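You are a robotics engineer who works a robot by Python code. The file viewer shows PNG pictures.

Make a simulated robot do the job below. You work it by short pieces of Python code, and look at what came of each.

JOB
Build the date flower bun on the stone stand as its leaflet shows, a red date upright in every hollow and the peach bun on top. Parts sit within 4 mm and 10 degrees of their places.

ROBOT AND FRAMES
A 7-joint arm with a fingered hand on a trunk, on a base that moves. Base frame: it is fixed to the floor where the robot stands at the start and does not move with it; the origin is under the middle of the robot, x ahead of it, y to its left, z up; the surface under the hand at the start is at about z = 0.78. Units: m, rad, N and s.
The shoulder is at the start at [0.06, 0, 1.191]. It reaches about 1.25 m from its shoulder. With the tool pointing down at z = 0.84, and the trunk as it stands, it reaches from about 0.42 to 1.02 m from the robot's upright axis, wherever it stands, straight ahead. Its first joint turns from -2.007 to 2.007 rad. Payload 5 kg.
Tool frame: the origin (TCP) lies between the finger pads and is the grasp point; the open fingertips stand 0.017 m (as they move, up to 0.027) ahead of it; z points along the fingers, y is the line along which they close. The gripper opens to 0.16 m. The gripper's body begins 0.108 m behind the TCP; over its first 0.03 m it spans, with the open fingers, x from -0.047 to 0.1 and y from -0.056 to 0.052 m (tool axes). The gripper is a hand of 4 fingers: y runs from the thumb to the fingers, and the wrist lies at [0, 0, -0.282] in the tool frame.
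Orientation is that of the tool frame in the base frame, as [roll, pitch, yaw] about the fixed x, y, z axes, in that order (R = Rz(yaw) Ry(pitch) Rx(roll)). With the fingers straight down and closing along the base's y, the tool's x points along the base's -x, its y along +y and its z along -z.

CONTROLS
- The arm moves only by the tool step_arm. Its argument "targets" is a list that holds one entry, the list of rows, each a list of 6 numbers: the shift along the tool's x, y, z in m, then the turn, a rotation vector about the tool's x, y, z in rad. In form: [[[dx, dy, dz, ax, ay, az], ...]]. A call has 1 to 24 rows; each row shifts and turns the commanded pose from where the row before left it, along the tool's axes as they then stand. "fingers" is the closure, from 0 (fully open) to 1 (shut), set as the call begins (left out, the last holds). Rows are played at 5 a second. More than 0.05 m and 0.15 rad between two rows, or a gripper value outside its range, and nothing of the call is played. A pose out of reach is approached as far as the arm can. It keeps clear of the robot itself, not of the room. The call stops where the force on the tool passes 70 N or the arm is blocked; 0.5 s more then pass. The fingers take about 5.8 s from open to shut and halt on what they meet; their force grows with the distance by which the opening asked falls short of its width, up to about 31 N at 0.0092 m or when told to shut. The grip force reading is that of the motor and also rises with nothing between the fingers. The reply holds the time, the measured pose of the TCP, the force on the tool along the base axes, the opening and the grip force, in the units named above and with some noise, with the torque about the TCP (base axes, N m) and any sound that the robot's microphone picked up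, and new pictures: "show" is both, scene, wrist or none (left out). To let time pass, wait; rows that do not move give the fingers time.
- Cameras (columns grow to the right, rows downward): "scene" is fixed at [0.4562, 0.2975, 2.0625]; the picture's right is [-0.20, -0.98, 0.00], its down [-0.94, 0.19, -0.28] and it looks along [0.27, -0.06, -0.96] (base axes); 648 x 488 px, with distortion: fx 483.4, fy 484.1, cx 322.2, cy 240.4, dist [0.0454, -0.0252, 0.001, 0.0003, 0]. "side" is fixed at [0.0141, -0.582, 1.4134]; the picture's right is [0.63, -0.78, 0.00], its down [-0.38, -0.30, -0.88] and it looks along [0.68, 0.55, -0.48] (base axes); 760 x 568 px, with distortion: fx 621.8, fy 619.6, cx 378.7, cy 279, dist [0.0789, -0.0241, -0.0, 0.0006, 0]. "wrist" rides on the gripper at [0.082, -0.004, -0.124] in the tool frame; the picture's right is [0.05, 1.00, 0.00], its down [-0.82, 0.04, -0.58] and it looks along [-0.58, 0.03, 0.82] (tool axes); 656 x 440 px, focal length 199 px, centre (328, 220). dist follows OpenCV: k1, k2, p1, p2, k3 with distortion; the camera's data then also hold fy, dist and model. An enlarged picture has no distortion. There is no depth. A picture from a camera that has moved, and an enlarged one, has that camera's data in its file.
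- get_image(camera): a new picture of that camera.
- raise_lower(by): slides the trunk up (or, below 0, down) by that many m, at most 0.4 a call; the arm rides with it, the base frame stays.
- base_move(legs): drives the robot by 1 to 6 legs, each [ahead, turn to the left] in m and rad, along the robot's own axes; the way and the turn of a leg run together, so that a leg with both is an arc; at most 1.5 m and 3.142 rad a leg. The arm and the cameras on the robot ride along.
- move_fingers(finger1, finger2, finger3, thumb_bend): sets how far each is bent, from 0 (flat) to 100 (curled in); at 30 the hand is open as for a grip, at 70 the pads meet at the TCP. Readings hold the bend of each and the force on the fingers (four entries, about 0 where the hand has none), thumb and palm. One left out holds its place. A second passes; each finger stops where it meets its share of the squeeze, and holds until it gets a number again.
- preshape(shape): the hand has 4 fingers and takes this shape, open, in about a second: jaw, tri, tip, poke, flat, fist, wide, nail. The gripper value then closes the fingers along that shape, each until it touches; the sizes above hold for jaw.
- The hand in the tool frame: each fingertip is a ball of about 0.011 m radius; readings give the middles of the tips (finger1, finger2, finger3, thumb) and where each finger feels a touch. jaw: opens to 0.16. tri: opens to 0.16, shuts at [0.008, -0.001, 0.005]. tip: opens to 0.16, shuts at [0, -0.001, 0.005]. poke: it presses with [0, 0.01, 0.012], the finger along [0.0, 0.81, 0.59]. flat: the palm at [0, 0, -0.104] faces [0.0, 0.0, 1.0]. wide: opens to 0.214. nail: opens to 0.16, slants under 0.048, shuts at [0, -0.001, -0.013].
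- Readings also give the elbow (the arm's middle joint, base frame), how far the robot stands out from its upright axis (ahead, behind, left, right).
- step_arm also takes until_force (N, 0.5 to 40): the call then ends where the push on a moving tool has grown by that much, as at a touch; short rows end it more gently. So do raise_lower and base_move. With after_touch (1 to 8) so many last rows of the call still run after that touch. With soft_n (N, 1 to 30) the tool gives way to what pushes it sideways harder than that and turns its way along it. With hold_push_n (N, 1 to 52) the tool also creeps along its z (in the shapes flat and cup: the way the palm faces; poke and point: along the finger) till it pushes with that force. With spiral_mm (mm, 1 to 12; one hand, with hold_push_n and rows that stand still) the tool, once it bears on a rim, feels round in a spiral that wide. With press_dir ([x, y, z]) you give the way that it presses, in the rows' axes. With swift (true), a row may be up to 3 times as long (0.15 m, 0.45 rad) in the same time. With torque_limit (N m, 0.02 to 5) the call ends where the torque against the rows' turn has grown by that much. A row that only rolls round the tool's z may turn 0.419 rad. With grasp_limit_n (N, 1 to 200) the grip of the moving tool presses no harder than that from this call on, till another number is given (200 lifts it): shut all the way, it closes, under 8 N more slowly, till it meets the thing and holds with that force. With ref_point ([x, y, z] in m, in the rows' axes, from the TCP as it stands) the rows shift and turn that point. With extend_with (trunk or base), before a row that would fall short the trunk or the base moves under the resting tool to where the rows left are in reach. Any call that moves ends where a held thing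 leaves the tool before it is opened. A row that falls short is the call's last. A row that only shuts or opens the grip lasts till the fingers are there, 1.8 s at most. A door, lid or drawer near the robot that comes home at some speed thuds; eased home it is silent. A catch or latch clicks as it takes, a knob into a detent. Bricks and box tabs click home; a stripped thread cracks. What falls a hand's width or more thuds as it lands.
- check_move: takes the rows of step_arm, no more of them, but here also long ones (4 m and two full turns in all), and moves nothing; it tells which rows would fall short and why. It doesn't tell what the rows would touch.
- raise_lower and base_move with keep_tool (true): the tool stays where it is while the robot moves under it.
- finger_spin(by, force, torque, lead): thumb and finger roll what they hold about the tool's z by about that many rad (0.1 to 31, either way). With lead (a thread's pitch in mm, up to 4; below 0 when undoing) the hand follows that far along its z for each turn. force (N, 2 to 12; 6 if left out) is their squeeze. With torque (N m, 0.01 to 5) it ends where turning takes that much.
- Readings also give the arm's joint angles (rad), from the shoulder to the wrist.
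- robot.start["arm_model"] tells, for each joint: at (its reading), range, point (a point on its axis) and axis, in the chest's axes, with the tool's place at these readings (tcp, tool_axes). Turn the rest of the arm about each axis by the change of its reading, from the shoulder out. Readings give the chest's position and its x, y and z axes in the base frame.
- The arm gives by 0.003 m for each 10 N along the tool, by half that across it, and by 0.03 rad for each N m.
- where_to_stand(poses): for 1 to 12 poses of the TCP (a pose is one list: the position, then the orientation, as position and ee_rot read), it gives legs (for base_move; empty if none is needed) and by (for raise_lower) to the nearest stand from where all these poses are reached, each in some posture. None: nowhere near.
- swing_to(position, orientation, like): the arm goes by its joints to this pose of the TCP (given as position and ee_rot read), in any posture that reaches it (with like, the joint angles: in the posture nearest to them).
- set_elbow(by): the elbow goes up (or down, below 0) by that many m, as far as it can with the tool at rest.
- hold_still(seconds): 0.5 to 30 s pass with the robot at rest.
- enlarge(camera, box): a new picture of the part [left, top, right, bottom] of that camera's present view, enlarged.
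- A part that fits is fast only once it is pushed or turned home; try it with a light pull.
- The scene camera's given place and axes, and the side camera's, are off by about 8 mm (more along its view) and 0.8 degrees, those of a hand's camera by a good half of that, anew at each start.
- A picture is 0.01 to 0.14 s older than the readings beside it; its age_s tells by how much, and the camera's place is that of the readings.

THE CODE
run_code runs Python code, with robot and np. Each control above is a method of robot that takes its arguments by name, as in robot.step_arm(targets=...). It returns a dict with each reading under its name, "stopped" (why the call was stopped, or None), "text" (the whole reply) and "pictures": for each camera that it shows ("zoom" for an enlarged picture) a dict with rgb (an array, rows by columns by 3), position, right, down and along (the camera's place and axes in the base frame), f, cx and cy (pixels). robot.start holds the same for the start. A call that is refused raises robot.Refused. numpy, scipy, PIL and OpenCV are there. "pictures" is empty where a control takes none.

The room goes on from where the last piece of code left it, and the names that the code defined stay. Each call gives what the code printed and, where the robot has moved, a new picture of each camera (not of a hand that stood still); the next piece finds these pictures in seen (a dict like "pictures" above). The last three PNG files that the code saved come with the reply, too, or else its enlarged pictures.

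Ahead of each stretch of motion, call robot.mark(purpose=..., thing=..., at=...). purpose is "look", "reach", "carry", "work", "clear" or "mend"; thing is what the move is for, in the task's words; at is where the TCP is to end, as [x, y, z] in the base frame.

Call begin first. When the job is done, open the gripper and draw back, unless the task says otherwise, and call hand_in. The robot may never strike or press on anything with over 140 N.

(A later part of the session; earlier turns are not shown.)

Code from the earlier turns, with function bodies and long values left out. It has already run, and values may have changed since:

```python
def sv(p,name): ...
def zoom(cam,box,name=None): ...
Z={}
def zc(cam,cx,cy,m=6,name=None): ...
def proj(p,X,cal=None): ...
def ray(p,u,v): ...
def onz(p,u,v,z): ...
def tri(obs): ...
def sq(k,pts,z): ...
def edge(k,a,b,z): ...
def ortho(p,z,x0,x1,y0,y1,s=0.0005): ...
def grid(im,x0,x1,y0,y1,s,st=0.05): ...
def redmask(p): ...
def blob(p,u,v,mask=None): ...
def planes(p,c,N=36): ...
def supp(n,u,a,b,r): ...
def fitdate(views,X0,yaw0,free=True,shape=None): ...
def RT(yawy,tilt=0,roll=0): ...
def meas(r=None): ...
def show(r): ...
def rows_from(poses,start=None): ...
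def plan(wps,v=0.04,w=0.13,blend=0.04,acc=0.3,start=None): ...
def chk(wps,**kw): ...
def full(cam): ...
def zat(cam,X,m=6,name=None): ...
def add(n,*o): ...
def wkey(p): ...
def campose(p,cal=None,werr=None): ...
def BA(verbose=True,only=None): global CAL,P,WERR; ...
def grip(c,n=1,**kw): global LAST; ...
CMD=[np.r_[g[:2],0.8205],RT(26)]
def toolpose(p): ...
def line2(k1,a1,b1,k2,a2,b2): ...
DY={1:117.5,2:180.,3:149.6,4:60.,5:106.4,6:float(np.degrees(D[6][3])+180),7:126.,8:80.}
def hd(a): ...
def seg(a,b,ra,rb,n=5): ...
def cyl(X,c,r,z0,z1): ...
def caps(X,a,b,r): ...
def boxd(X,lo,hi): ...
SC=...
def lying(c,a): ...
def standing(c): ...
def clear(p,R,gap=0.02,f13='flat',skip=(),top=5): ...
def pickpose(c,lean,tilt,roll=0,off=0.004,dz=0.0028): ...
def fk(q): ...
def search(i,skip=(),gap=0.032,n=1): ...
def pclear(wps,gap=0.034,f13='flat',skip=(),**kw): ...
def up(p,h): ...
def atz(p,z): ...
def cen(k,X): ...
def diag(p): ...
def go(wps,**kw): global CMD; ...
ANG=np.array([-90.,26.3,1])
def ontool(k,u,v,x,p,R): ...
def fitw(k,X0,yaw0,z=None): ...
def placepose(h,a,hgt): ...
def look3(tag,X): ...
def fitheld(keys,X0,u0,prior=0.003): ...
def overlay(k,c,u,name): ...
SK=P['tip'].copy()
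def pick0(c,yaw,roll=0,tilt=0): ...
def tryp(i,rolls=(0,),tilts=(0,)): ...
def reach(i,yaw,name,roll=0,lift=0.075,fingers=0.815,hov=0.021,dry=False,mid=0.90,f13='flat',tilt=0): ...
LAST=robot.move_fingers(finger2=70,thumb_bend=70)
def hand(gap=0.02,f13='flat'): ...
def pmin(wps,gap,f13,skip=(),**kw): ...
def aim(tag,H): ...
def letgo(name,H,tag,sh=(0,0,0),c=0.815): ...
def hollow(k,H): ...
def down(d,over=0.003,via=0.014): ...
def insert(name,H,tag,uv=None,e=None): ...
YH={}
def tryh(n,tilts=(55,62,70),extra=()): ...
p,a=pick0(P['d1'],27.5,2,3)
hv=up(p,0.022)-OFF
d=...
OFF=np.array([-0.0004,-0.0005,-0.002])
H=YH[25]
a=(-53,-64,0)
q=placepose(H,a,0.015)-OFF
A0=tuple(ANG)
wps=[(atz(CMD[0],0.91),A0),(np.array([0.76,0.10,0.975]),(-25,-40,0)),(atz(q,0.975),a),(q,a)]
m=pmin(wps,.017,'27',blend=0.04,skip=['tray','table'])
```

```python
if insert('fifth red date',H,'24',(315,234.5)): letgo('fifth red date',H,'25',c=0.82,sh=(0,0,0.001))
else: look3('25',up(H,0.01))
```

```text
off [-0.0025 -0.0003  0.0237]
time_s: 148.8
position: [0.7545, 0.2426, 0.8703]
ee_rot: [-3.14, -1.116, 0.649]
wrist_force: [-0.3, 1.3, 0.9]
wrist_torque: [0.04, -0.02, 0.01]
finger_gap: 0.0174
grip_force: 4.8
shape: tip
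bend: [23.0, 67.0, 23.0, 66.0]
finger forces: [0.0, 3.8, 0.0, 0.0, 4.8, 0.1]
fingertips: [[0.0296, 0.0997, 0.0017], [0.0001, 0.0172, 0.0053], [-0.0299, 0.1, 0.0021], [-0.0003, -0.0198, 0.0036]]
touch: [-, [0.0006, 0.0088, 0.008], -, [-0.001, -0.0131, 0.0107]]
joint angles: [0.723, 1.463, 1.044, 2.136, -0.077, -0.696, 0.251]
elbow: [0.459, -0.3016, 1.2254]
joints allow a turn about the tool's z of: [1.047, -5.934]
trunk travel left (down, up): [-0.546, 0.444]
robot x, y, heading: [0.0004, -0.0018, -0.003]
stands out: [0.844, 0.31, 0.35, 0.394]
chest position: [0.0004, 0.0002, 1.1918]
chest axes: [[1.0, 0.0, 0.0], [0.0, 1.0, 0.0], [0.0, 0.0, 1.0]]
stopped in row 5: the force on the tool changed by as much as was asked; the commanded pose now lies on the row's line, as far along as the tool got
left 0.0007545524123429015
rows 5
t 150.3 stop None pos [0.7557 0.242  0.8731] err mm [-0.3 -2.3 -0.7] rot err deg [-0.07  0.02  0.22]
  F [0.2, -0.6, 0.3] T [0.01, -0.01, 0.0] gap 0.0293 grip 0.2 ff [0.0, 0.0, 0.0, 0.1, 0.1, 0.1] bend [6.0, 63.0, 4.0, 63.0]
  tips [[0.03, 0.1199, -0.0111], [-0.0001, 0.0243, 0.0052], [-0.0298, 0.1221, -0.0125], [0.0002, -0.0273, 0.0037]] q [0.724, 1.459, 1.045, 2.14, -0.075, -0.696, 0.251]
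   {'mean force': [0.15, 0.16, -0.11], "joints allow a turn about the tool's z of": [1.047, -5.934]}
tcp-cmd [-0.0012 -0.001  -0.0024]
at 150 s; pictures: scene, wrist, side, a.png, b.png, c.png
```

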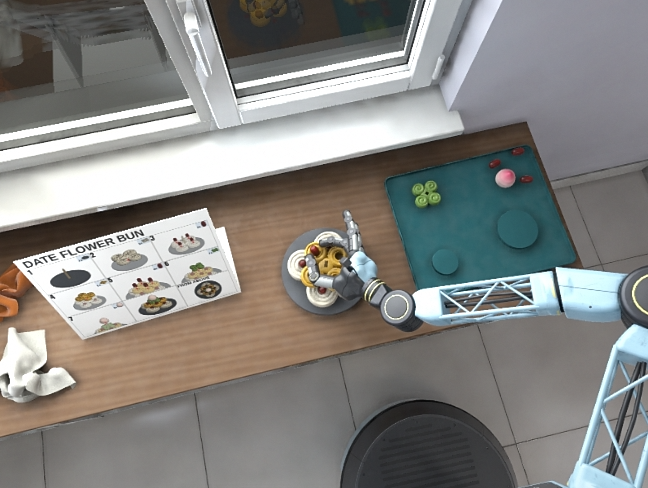

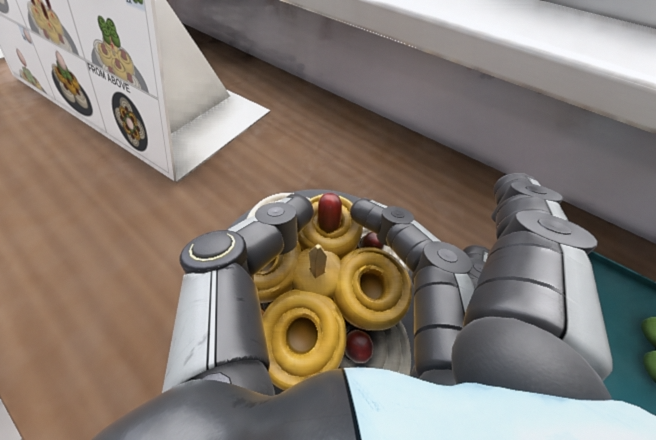

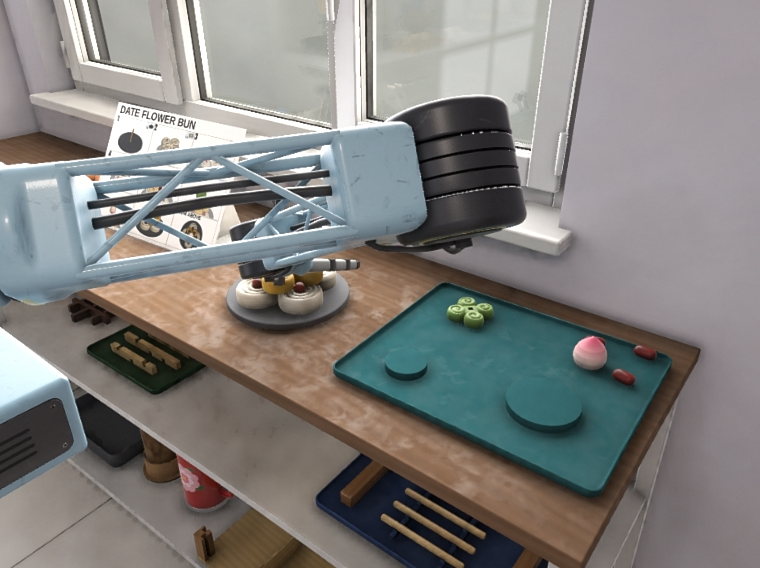

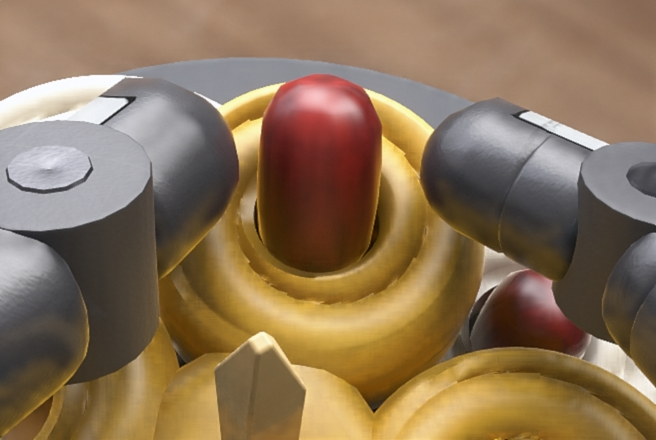

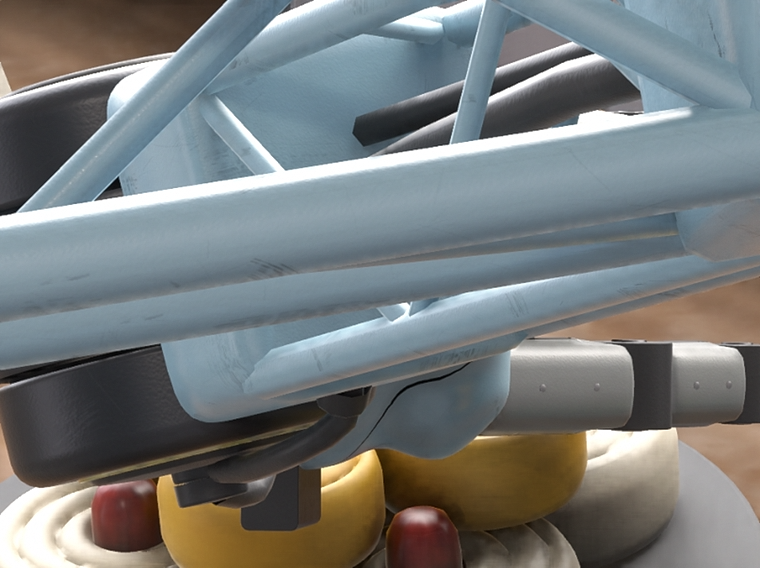

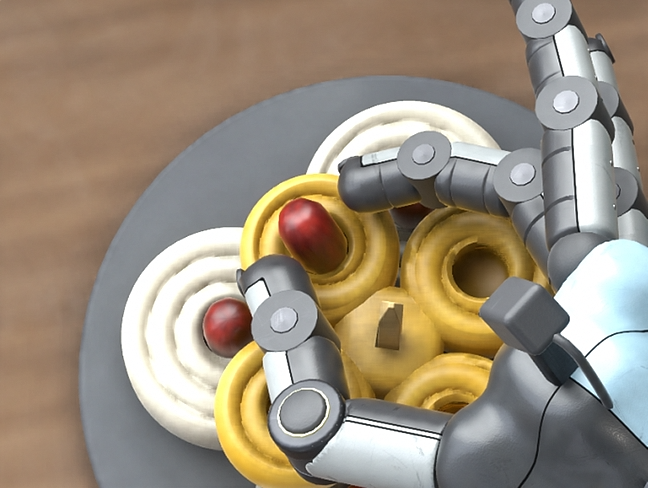

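```python
look3('26',up(H,0.01))
top=tri([('w26',320,136),('c26',305,224)]);print('upper end - hollow',top-H,'along',(top-H)@hd(37),proj(Z['w26'],top),proj(Z['c26'],top))
best=None
p,R=toolpose(Z['w26'])
for t in(25,30,35,40,45):
    u=np.sin(np.radians(t))*hd(30)+[0,0,np.cos(np.radians(t))];lo=top-0.0156*u
    print(t,lo-H,proj(Z['w26'],lo),proj(Z['c26'],lo))
u=np.sin(np.radians(35))*hd(30)+[0,0,np.cos(np.radians(35))]
overlay('w26',top-.0078*u,u,'a.png');overlay('c26',top-.0078*u,u,'c.png')
B=p+R@[0,-.001,.005];print('ball line - upper end',(B-top)@hd(37),(B-top)@hd(-53),(B-top)[2])
SC['lean']=lambda X:caps(X,top,top-.0156*u,.0097)
for fw,dz,gp in[(0,0,.029),(.012,0.001,.029),(.026,0.002,.029),(.026,0.002,.006),(.012,0.002,.006)]:
    print(fw,gp,clear(p+fw*hd(37)+[0,0,dz],R,gp,'flat',top=7))
```

```text
tcp-cmd [-0.0012 -0.001  -0.0024]
upper end - hollow [0.0065 0.0045 0.0108] along 0.007905426194958053 [323.778  134.7417] [304.2683 225.5784]
25 [ 0.0008  0.0012 -0.0033] [313.6671 211.6918] [316.3008 248.0439]
30 [-0.0002  0.0006 -0.0027] [312.912  216.0857] [318.4031 249.9814]
35 [-0.0012  0.     -0.002 ] [312.2257 219.9466] [320.4017 251.7375]
40 [-0.0022 -0.0005 -0.0011] [311.6143 223.2375] [322.2815 253.2987]
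45 [-0.003  -0.001  -0.0002] [311.0836 225.923 ] [324.0283 254.653 ]
ball line - upper end -0.008088261445397715 -0.00021086912852313127 0.003376667186708482
0 0.029 [(1.3, 'f2tip', 'yel2'), (2.6, 'thtip', 'yel2'), (4.8, 'f2tip', 'lean'), (6.3, 'thtip', 'lean'), (6.9, 'f2', 'yel2'), (7.2, 'th', 'yel2'), (14.4, 'th', 'skewer')]
0.012 0.029 [(2.8, 'f2tip', 'yel2'), (4.0, 'thtip', 'yel2'), (4.4, 'f2tip', 'lean'), (5.4, 'thtip', 'lean'), (7.8, 'f2', 'yel2'), (8.5, 'th', 'yel2'), (11.3, 'th', 'lean')]
0.026 0.029 [(6.8, 'thtip', 'yel2'), (7.4, 'f2tip', 'yel2'), (10.1, 'th', 'yel2'), (10.2, 'thtip', 'lean'), (10.5, 'f2tip', 'lean'), (10.6, 'f2', 'yel2'), (11.3, 'th', 'lean')]
0.026 0.006 [(1.6, 'thtip', 'lean'), (1.9, 'th', 'lean'), (2.6, 'f2tip', 'lean'), (5.0, 'thtip', 'yel2'), (5.5, 'f2tip', 'yel2'), (5.7, 'f2', 'lean'), (7.9, 'f2', 'yel2')]
0.012 0.006 [(-6.2, 'f2tip', 'lean'), (-5.4, 'thtip', 'lean'), (2.4, 'th', 'lean'), (3.2, 'f2', 'lean'), (3.3, 'f2tip', 'yel2'), (3.7, 'thtip', 'yel2'), (7.5, 'f2', 'yel2')]
at 150 s; pictures: b.png, a.png, c.png
```

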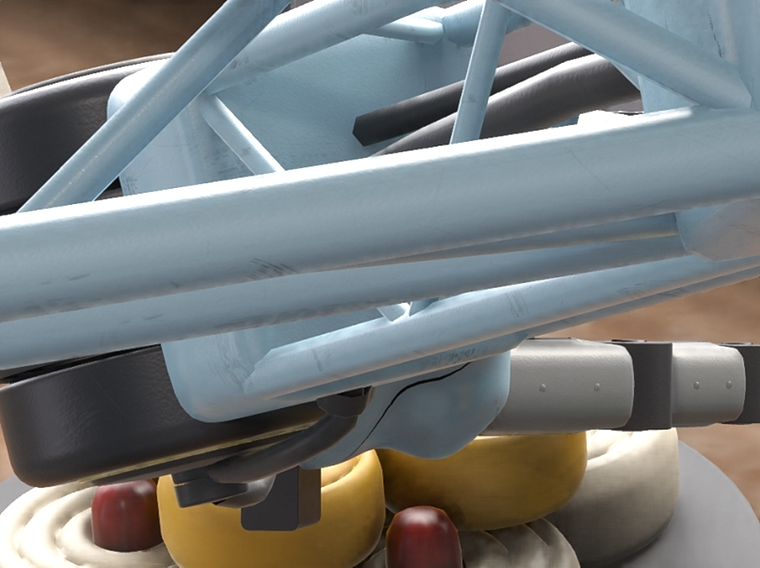

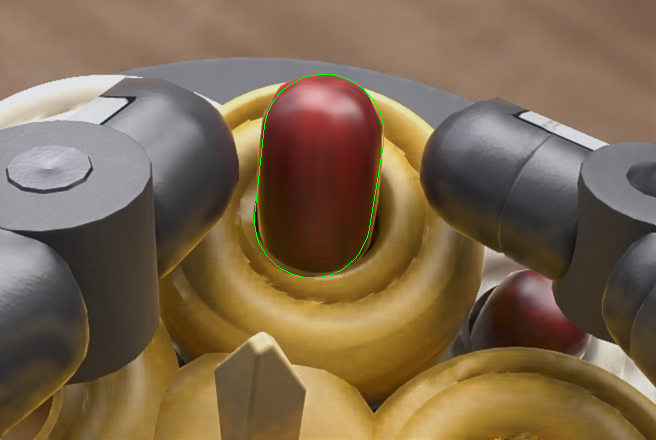

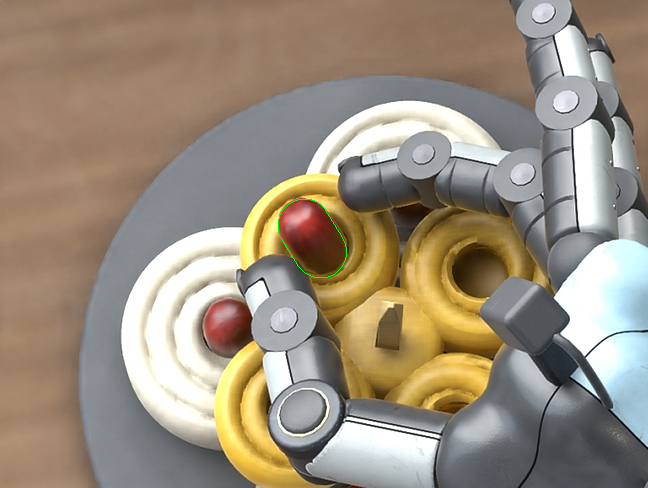

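```python
print([x for x in clear(p+.026*hd(37)+[0,0,.001],R,.01,'flat',top=30) if x[2]!='lean'][:8])
s0=CMD[0].copy();a=tuple(ANG)
robot.mark(purpose='mend',thing='fifth red date',at=(s0+0.013*hd(37)).tolist())
r=go([(s0+0.026*hd(37)+[0,0,.001],a)],v=0.006,acc=0.6,until_force=3)
if not r['stopped']:
    grip(0.935)
    Z['c27']=zat('scene',up(H,0.01),7,'b.png')
    go([(s0+0.013*hd(37)+[0,0,.001],a)],v=0.0025,acc=0.7,until_force=3)
Z['w28']=zc('wrist',332,222,4,'a.png');Z['c28']=zat('scene',up(H,0.01),7,'c.png')
```

```text
[(4.1, 'thtip', 'yel2'), (4.6, 'f2tip', 'yel2'), (7.2, 'f2', 'yel2'), (8.1, 'th', 'yel2'), (12.5, 'f3', 'yel2'), (16.0, 'th', 'skewer'), (24.8, 'th', 'u72'), (26.5, 'f2', 'u-18')]
rows 6
t 151.8 stop None pos [0.7761 0.258  0.8724] err mm [-0.7 -1.9 -2.4] rot err deg [-0.05  0.04  0.27]
  F [0.0, -0.5, -0.6] T [-0.04, 0.01, 0.04] gap 0.0294 grip 0.0 ff [0.0, 0.0, 0.1, 0.0, 0.0, 0.0] bend [2.0, 63.0, 1.0, 63.0]
  tips [[0.0303, 0.1241, -0.0151], [-0.0001, 0.0243, 0.0052], [-0.0307, 0.1237, -0.014], [0.0002, -0.0273, 0.0037]] q [0.679, 1.457, 1.052, 2.084, -0.052, -0.679, 0.257]
   {"joints allow a turn about the tool's z of": [1.047, -5.934]}
t 153.5 stop None pos [0.7757 0.2577 0.8725] err mm [-1.1 -2.2 -2.3] rot err deg [-0.05  0.04  0.27]
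  F [-0.2, 0.3, -0.6] T [0.02, -0.01, 0.0] gap 0.0103 grip 0.0 ff [0.1, 0.1, 0.1, 0.1, 0.0, 0.1] bend [3.0, 68.0, 1.0, 67.0]
  tips [[0.0295, 0.1242, -0.0146], [0.0002, 0.0136, 0.0062], [-0.0302, 0.125, -0.015], [0.0002, -0.0188, 0.0036]] q [0.679, 1.457, 1.052, 2.084, -0.052, -0.679, 0.255]
   {'mean force': [0.1, 0.04, -0.12], "joints allow a turn about the tool's z of": [1.047, -5.934]}
rows 6
t 155.1 stop None pos [0.7658 0.251  0.8755] err mm [-0.6 -1.1  0.7] rot err deg [-0.08  0.08  0.33]
  F [-0.5, 0.5, 0.3] T [0.04, 0.02, 0.01] gap 0.0097 grip 0.0 ff [0.0, 0.1, 0.0, 0.0, 0.1, 0.0] bend [2.0, 68.0, 1.0, 67.0]
  tips [[0.0299, 0.1241, -0.0156], [-0.0002, 0.0143, 0.0061], [-0.0302, 0.125, -0.015], [0.0002, -0.0188, 0.0036]] q [0.7, 1.454, 1.049, 2.112, -0.061, -0.688, 0.257]
   {"joints allow a turn about the tool's z of": [1.047, -5.934]}
at 155 s; pictures: scene, wrist, side, b.png, a.png, c.png
```

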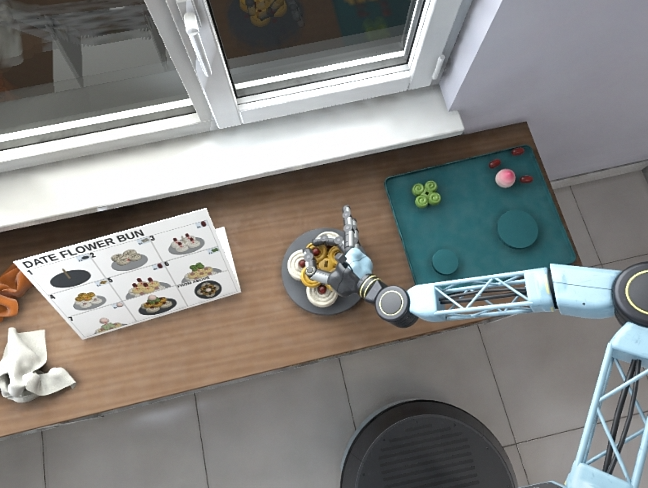

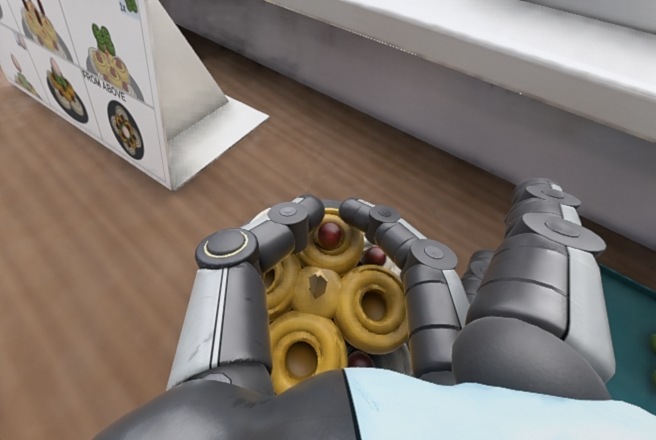

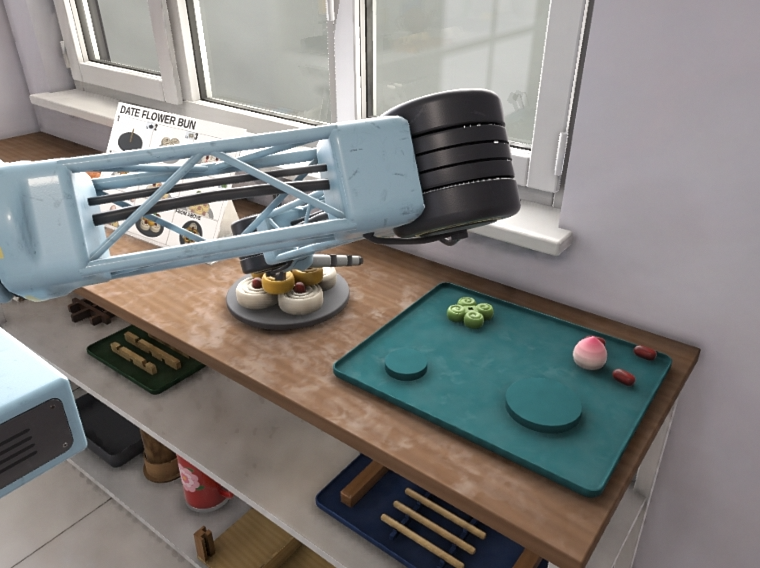

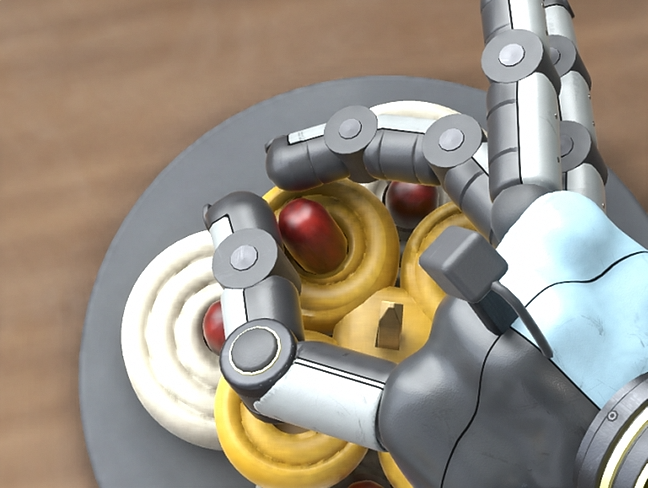

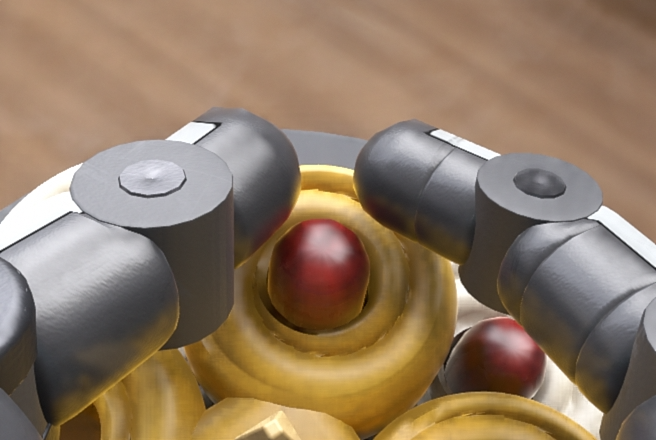

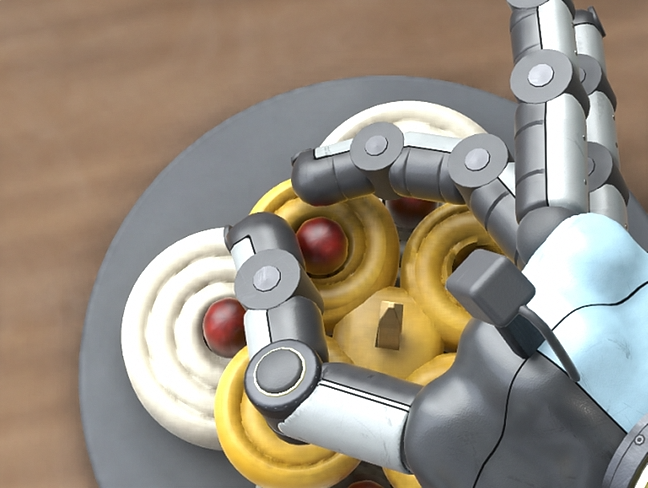

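```python
SC['t25']=standing(up(YH[25],-0.003))
for roll,tilt in[(2,0),(3,0),(3,2)]:
    p,a=pick0(P['d8'],-10,roll,tilt);print(a,clear(p,RT(*a),.017,'27',skip=['tray','table','d8'],top=3))
p,a=pick0(P['d8'],-10,3,0);hv=up(p,0.022)-OFF
wps=[(atz(CMD[0],0.985),tuple(ANG)),(np.array([0.78,0.0,0.96]),(-35,-35,0)),(np.array([0.82,-0.30,0.92]),(-15,-5,2)),(atz(hv,0.895),a),(hv,a)]
m=pmin(wps,.028,'flat',blend=0.04,skip=['white','yel2']);chk(wps)
if m>8:
    robot.mark(purpose='reach',thing='sixth red date',at=p.tolist())
    go(wps,blend=0.04,fingers=0.82,acc=0.25,v=0.045)
    Z['wp']=zc('wrist',332,205,3.2,'a.png')
    d,yw=fitw('wp',P['d8'],DY[8])
    Z['sY2']=zat('side',atz(SK,.85),6,'b.png');Z['cY2']=zat('scene',atz(SK,.85),7,'c.png')
    for k in(115,-155,-65): print(k,hollow('cY2',YH[k])-hollow('cY',YH[k]))
```

```text
(-10, 0, 2) [(-0.9, 'f1', 'd6'), (-0.4, 'f1', 'rimB'), (-0.3, 'f3', 'rimR')]
(-10, 0, 3) [(0.3, 'f1', 'd6'), (1.9, 'f1', 'rimB'), (2.0, 'f3', 'rimR')]
(-10, 2, 3) [(-0.1, 'f1', 'd6'), (1.1, 'f1', 'rimB'), (3.2, 'f3', 'rimR')]
[(16.3, 'f2tip', 'd8'), (17.6, 'thtip', 'd8'), (24.1, 'thtip', 'tray'), (25.6, 'f2tip', 'tray'), (29.3, 'f2', 'd8'), (29.3, 'th', 'd8')]
23 every row is in reach
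fingertips at the last pose, as now bent (base frame): [[0.995, -0.374, 0.851], [0.884, -0.384, 0.824], [0.986, -0.433, 0.851], [0.851, -0.379, 0.824]]
rows 21
t 159.8 stop None pos [ 0.8719 -0.3816  0.8315] err mm [ 3.2 -1.5  0.9] rot err deg [-0.12  0.01 -0.02]
  F [-0.3, 0.2, 0.2] T [0.0, 0.02, -0.04] gap 0.0283 grip 0.0 ff [0.1, 0.1, 0.1, 0.0, 0.0, 0.0] bend [2.0, 63.0, 1.0, 63.0]
  tips [[0.0299, 0.1241, -0.0156], [0.0001, 0.025, 0.006], [-0.0302, 0.125, -0.015], [-0.0006, -0.0274, 0.004]] q [0.585, 1.204, 0.312, 0.991, -0.344, 0.941, -0.101]
   {"joints allow a turn about the tool's z of": [3.491, -3.142]}
wp [ 0.8671 -0.3811  0.7956] yaw 79.7 grow 0.12 rms 0.16
  from tcp [-0.0036  0.0003 -0.0387] tool [-0.0003 -0.0056  0.0385] tcp-cmd [ 0.0019 -0.0013  0.0037]
115 [0. 0. 0.]
-155 [0. 0. 0.]
-65 [0. 0. 0.]
at 160 s; pictures: scene, wrist, side, a.png, b.png, c.png
```

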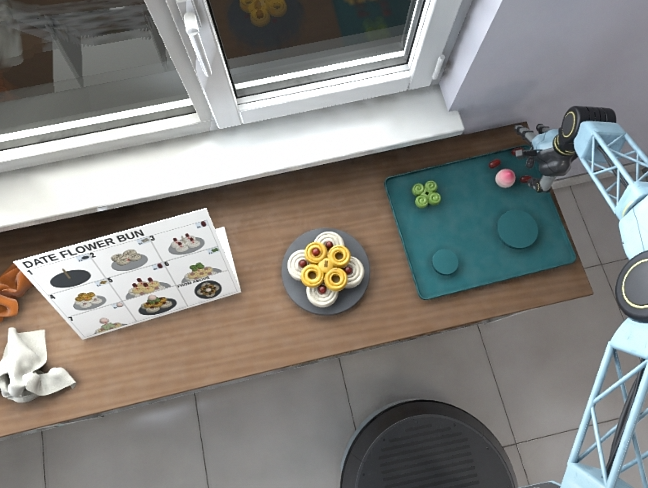

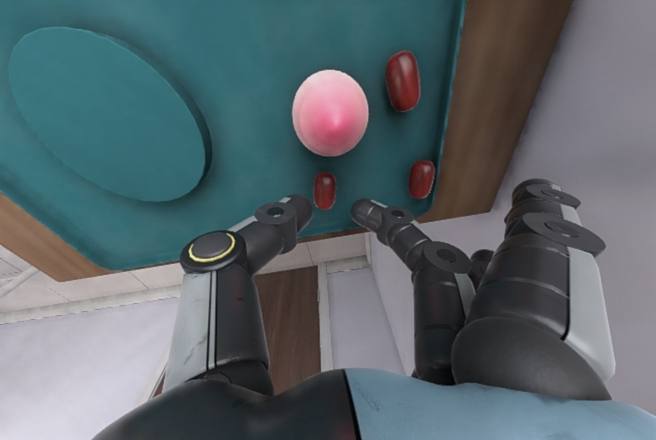

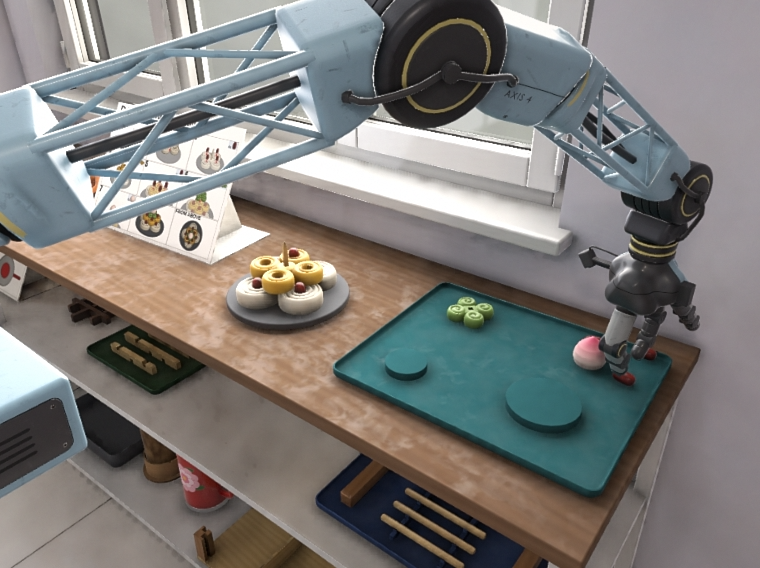

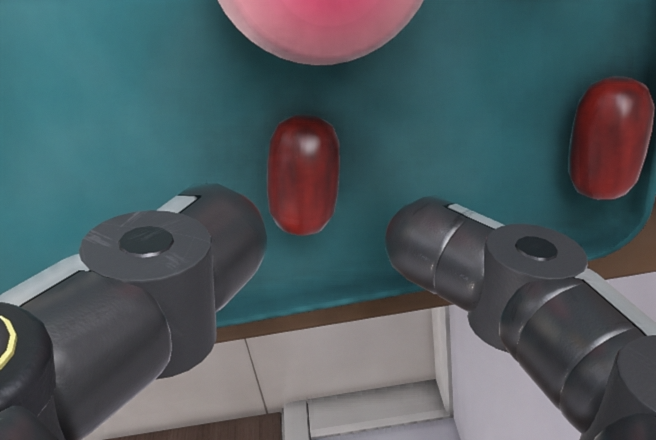

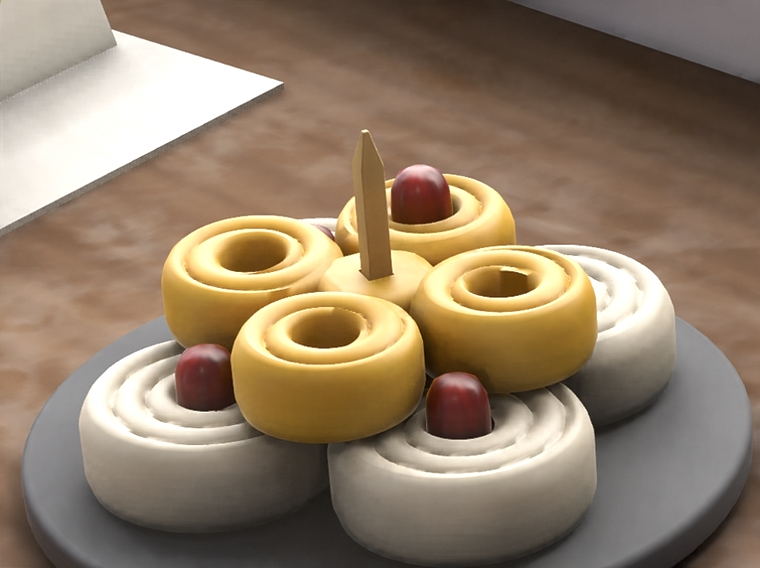

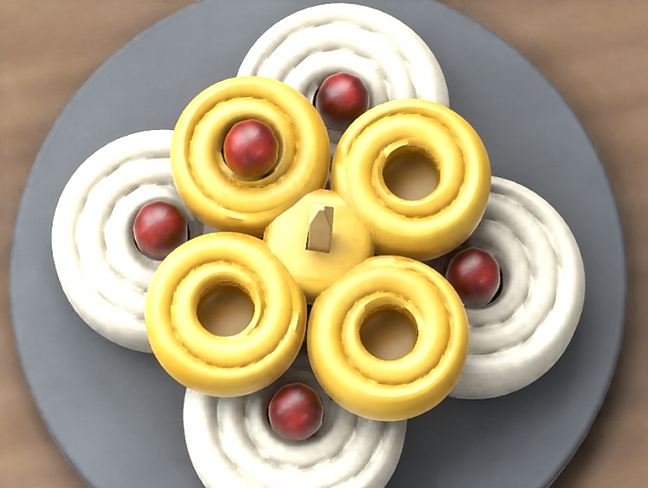

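```python
if down(d+[0,0,0.0015],via=0.017):
    r=grip(0.96,grasp_limit_n=5,hold_push_n=3)
Z['wg']=zc('wrist',332,210,6,'a.png');Z['sg']=zat('side',up(CMD[0],0.01)+[.04,0,0],4,'b.png')
SC.pop('d8');UT=CMD[1].T@hd(79.7);H=YH[115]
for a in[(-135,-76,0),(-145,-76,0),(-140,-80,0)]:
    q=placepose(H,a,0.015)-OFF;print(a,clear(placepose(H,a,-0.005),RT(*a),0.017,'27',top=8)[2:])
    wps=[(atz(CMD[0],0.905),tuple(ANG)),(np.array([0.72,-0.10,0.96]),(-60,-25,0)),(np.array([0.67,0.22,0.975]),(-120,-65,0)),(atz(q,0.96),a),(q,a)]
    pmin(wps,.017,'27',blend=0.04,skip=['tray','table']);chk(wps+[(up(q,-.022),a)])
```

```text
time_s: 161.7
position: [0.8664, -0.3804, 0.8036]
ee_rot: [3.09, 0.001, 1.396]
wrist_force: [0.2, -0.6, 0.1]
wrist_torque: [-0.05, 0.05, 0.0]
finger_gap: 0.0289
grip_force: 0.1
shape: tip
bend: [2.0, 63.0, 1.0, 63.0]
finger forces: [0.0, 0.0, 0.1, 0.0, 1.1, 0.0]
fingertips: [[0.0299, 0.1241, -0.0156], [0.0001, 0.025, 0.006], [-0.0302, 0.125, -0.015], [-0.0006, -0.0274, 0.004]]
touch: [-, -, -, [0.0014, -0.0305, 0.0191]]
joint angles: [0.585, 1.229, 0.302, 1.002, -0.346, 0.904, -0.101]
elbow: [0.4711, -0.2552, 1.318]
joints allow a turn about the tool's z of: [3.665, -3.142]
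trunk travel left (down, up): [-0.547, 0.443]
robot x, y, heading: [0.0004, -0.0018, -0.003]
stands out: [1.009, 0.31, 0.35, 0.445]
chest position: [0.0004, 0.0001, 1.1921]
chest axes: [[1.0, 0.0, -0.0001], [0.0, 1.0, 0.0001], [0.0001, -0.0001, 1.0]]
stopped in row 7: the force on the tool changed by as much as was asked; the commanded pose now lies on the row's line, as far along as the tool got
left to go [ 0.   0.  -6.4]
(-135, -76, 0) [(2.7, 'f2', 'yel2'), (3.4, 'th', 'yel2'), (9.4, 'f3', 'white'), (15.6, 'f3', 'yel2'), (16.3, 'f2', 'u162'), (19.1, 'thtip', 'u72')]
[(16.9, 'f3', 'yel2'), (22.0, 'f2tip', 'skewer'), (23.2, 'thtip', 'yel2'), (23.9, 'f2tip', 'yel2'), (24.6, 'f2', 'yel2'), (25.3, 'th', 'yel2')]
27 every row is in reach
fingertips at the last pose, as now bent (base frame): [[0.602, 0.189, 0.901], [0.682, 0.249, 0.867], [0.592, 0.198, 0.843], [0.717, 0.287, 0.867]]
(-145, -76, 0) [(2.7, 'f2', 'yel2'), (3.4, 'th', 'yel2'), (8.2, 'f3', 'white'), (17.5, 'f2', 'u162'), (19.6, 'thtip', 'u72'), (22.9, 'f2tip', 'u162')]
[(23.2, 'thtip', 'yel2'), (23.9, 'f2tip', 'yel2'), (24.5, 'f2tip', 'skewer'), (24.6, 'f2', 'yel2'), (25.3, 'f3', 'white'), (25.3, 'th', 'yel2')]
28 every row is in reach
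fingertips at the last pose, as now bent (base frame): [[0.591, 0.207, 0.9], [0.679, 0.253, 0.866], [0.582, 0.218, 0.842], [0.721, 0.284, 0.867]]
(-140, -80, 0) [(2.1, 'f2', 'yel2'), (2.5, 'th', 'yel2'), (7.9, 'f3', 'white'), (15.8, 'f2', 'u162'), (19.6, 'f3', 'yel2'), (19.7, 'thtip', 'u72')]
[(20.5, 'f3', 'yel2'), (23.0, 'thtip', 'yel2'), (23.8, 'f2tip', 'yel2'), (24.0, 'f2', 'yel2'), (24.0, 'f2tip', 'skewer'), (24.3, 'th', 'yel2')]
28 every row is in reach
fingertips at the last pose, as now bent (base frame): [[0.594, 0.199, 0.899], [0.68, 0.251, 0.866], [0.587, 0.207, 0.84], [0.719, 0.286, 0.867]]
at 162 s; pictures: scene, wrist, side, a.png, b.png
```

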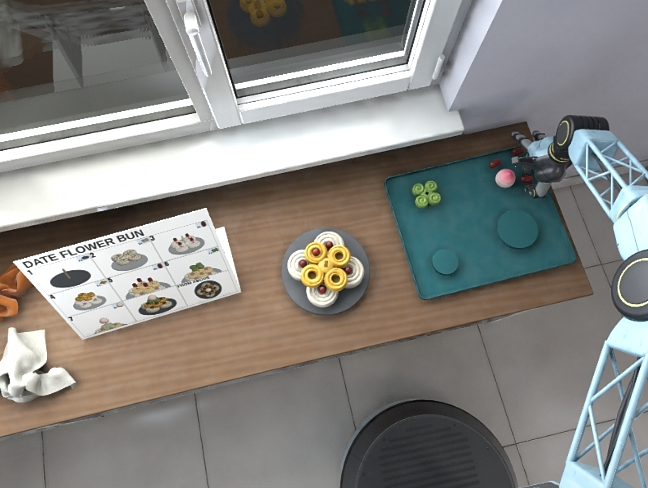

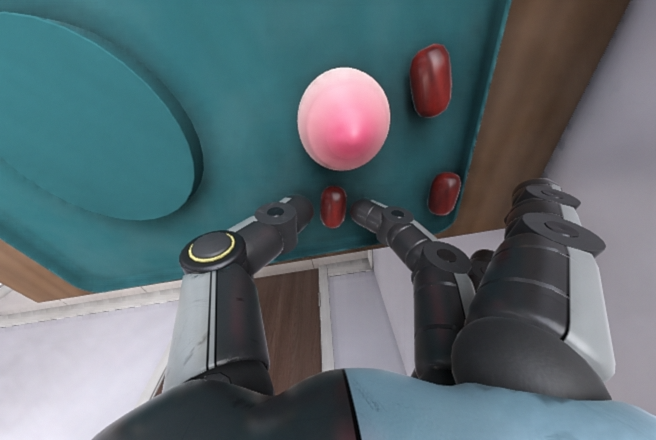

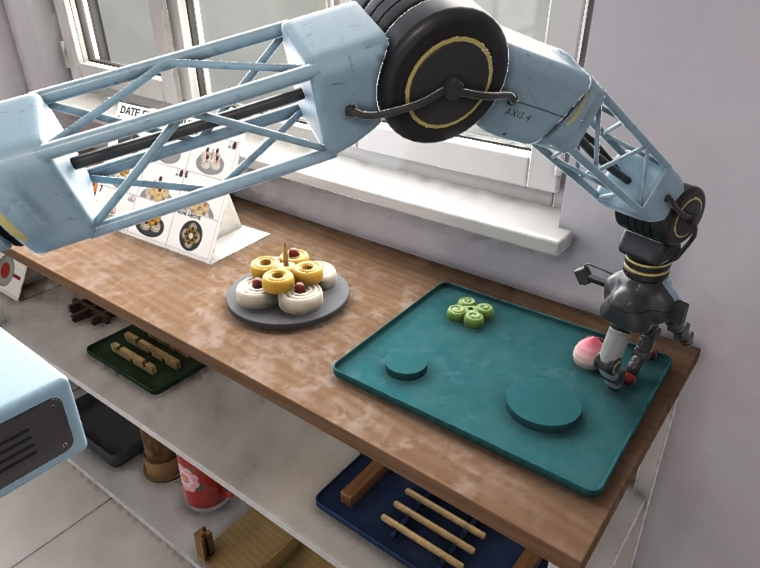

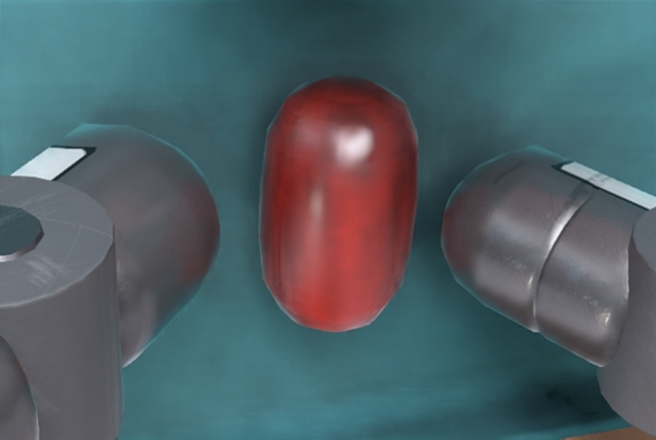

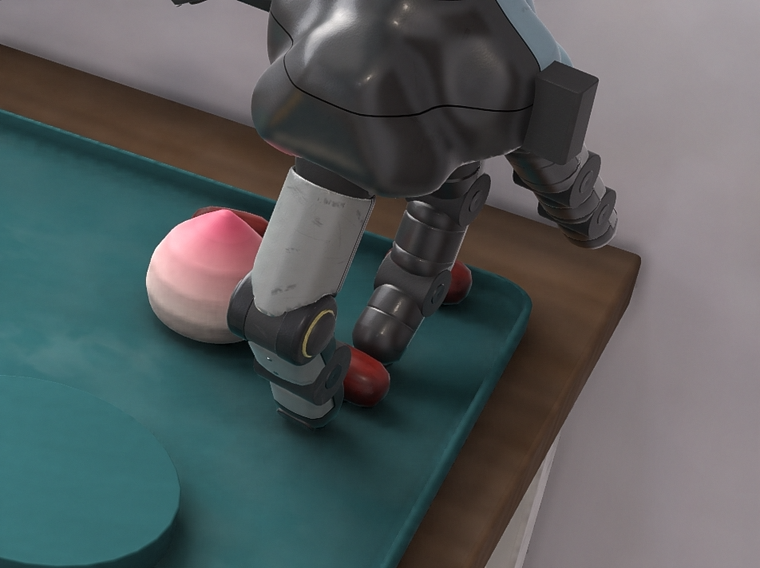

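```python
r=grip(0.96,grasp_limit_n=5,hold_push_n=3)
Z['wg']=zc('wrist',332,210,6,'a.png')
b=blob(Z['wg'],328,210);print(b.min(0),b.max(0))
if r['grip_force']>4.3 and b.min(0)[1]>65:
    CT=np.array([0.001,0.0003,0.009]);a=(-140,-79,0);q=placepose(H,a,0.015)-OFF
    wps=[(atz(CMD[0],0.905),tuple(ANG)),(np.array([0.72,-0.10,0.96]),(-60,-25,0)),(np.array([0.67,0.22,0.975]),(-120,-65,0)),(atz(q,0.96),a),(q,a)]
    robot.mark(purpose='carry',thing='sixth red date',at=placepose(H,a,-0.004).tolist())
    r=go(wps,blend=0.04,v=0.042,w=0.14,acc=0.18)
    if not r['stopped']: aim('29',H)
```

```text
t 163.3 stop None pos [ 0.8669 -0.3808  0.8045] err mm [ 1.3 -1.7 -1.1] rot err deg [-0.05  0.05 -0.02]
  F [0.0, 0.1, 4.2] T [-0.01, 0.1, 0.0] gap 0.0163 grip 5.0 ff [0.0, 4.3, 0.0, 0.0, 7.0, 0.0] bend [23.0, 67.0, 16.0, 65.0]
  tips [[0.0295, 0.0993, 0.0015], [0.0002, 0.0174, 0.0059], [-0.03, 0.1049, 0.0009], [0.0001, -0.0195, 0.0033]] q [0.583, 1.23, 0.3, 1.0, -0.346, 0.904, -0.099]
   {'touch': [None, [0.0005, 0.0094, 0.0086], None, [-0.0004, -0.0153, 0.0114]], "joints allow a turn about the tool's z of": [3.665, -3.142]}
[226.5  87.5] [431.5 339.5]
rows 28
t 169.9 stop None pos [0.6975 0.2715 0.8889] err mm [ 1.2 -2.1 -0.9] rot err deg [-0.06 -0.12  0.01]
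  F [0.3, 0.2, 0.4] T [0.03, 0.02, 0.03] gap 0.0162 grip 5.4 ff [0.0, 4.3, 0.0, 0.1, 4.3, 0.0] bend [23.0, 67.0, 16.0, 66.0]
  tips [[0.03, 0.0995, 0.0016], [0.0002, 0.0174, 0.0059], [-0.03, 0.1049, 0.0009], [0.0001, -0.0195, 0.0033]] q [-0.508, 1.197, 0.403, 1.66, 1.478, -1.735, 1.241]
   {'touch': [None, [-0.0004, 0.0082, 0.008], None, [-0.0006, -0.0101, 0.0071]], "joints allow a turn about the tool's z of": [1.745, -4.189]}
tcp-cmd [ 0.0004 -0.0006 -0.0028]
date box [241.5  44.5] [396.5 226.5] expected centre [331.358  147.8499] hollow expected [323.0933 284.5523]
low end - hollow (by readings) [ 0.0009 -0.0001  0.024 ]
w [331.358  147.8499]
s [380.4588 243.8907]
c [324.8541 229.4124]
at 170 s; pictures: scene, wrist, side, a.png, b.png, c.png
```

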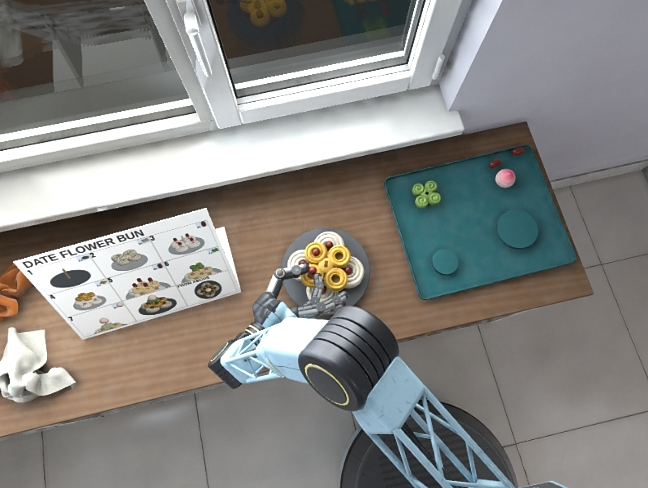

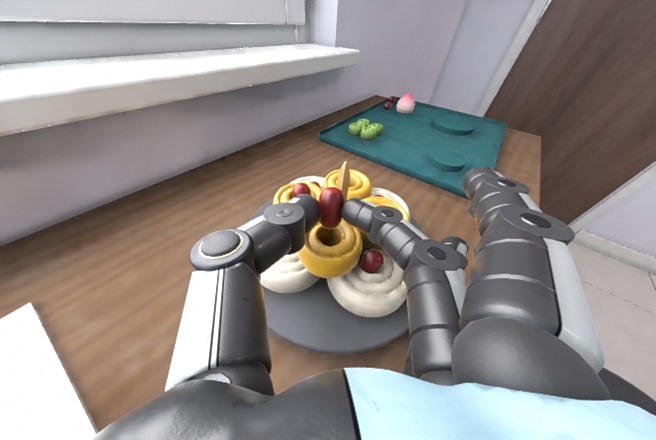

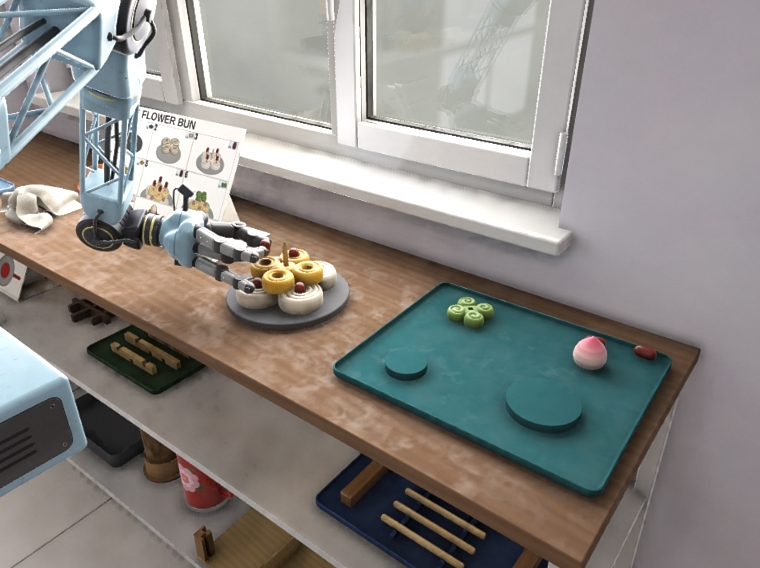

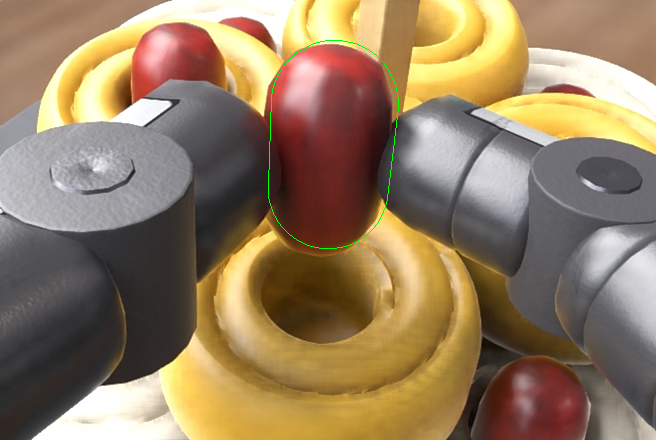

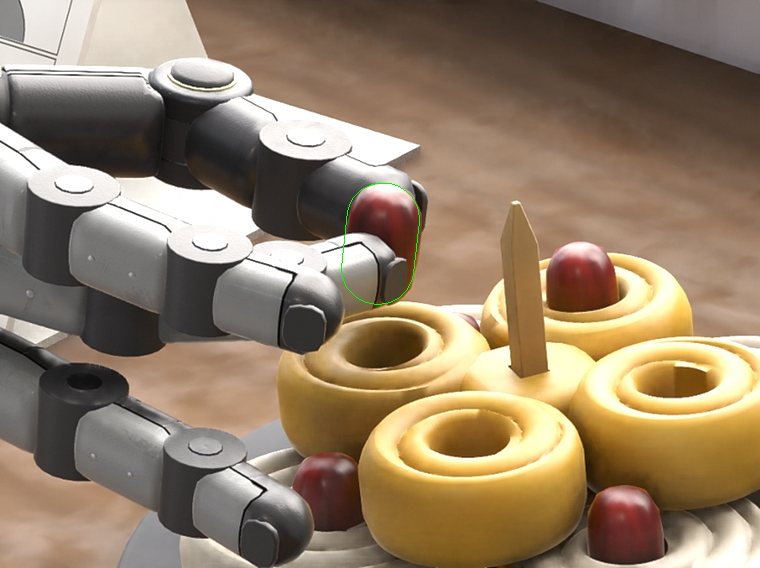

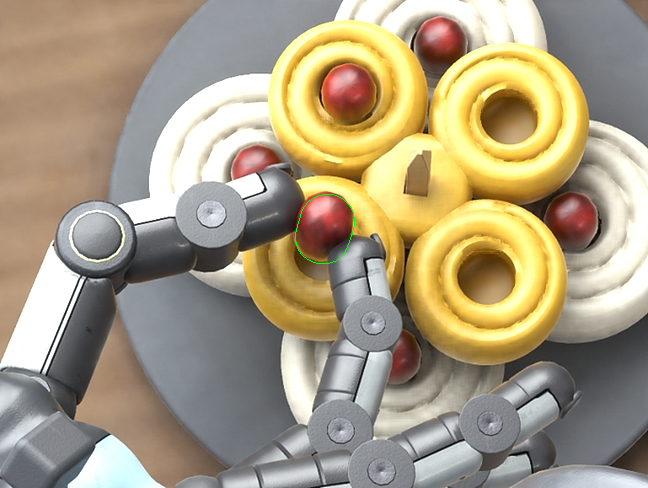

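```python
if insert('sixth red date',H,'29',(325.5,227.5)): letgo('sixth red date',H,'30',c=0.82,sh=(0,0,0.001))
else: look3('30',up(H,0.01))
Z['c_cor']=zat('scene',[0.93,-0.35,0.796],8,'a.png')
for i in(5,6): print(fitw('c_cor',P['d%d'%i],DY[i]))
```

```text
off [ 0.0015 -0.0005  0.024 ]
rows 5
t 171.4 stop None pos [0.6941 0.2726 0.8677] err mm [-0.5 -1.8 -1.1] rot err deg [ 0.06 -0.17  0.17]
  F [0.4, -1.1, 2.0] T [0.04, -0.06, -0.03] gap 0.0159 grip 5.0 ff [0.0, 4.3, 0.0, 0.0, 6.6, 0.0] bend [23.0, 67.0, 16.0, 66.0]
  tips [[0.03, 0.0995, 0.0016], [0.0002, 0.0174, 0.0059], [-0.03, 0.1049, 0.0009], [0.0001, -0.0195, 0.0033]] q [-0.517, 1.232, 0.398, 1.641, 1.473, -1.731, 1.258]
   {'touch': [None, [0.0001, 0.009, 0.0078], None, [-0.0029, -0.0137, 0.007]], "joints allow a turn about the tool's z of": [1.745, -4.189]}
left 0.0
rows 5
t 172.9 stop None pos [0.694  0.2736 0.869 ] err mm [-0.6 -0.8 -1.3] rot err deg [ 0.04 -0.07  0.18]
  F [0.2, -0.5, 0.5] T [0.0, -0.04, 0.03] gap 0.0314 grip 0.1 ff [0.0, 0.0, 0.0, 0.0, 0.3, 0.0] bend [5.0, 63.0, 3.0, 61.0]
  tips [[0.0294, 0.1207, -0.0118], [-0.0003, 0.0248, 0.0058], [-0.0296, 0.1229, -0.0116], [0.0, -0.0308, 0.0039]] q [-0.517, 1.23, 0.398, 1.642, 1.473, -1.731, 1.257]
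   {'mean force': [-0.26, -0.19, 0.71], "joints allow a turn about the tool's z of": [1.745, -4.189]}
tcp-cmd [-0.0007 -0.0006 -0.0026]
c_cor [ 0.9316 -0.3078  0.7956] yaw 106.3 grow 0.07 rms 0.14
(array([ 0.9316, -0.3078,  0.7956]), np.float64(106.27867743811855))
c_cor [ 0.9551 -0.3834  0.7956] yaw 88.1 grow 0.10 rms 0.17
(array([ 0.9551, -0.3834,  0.7956]), np.float64(88.10634502452248))
at 173 s; pictures: scene, wrist, side, b.png, c.png, a.png
```

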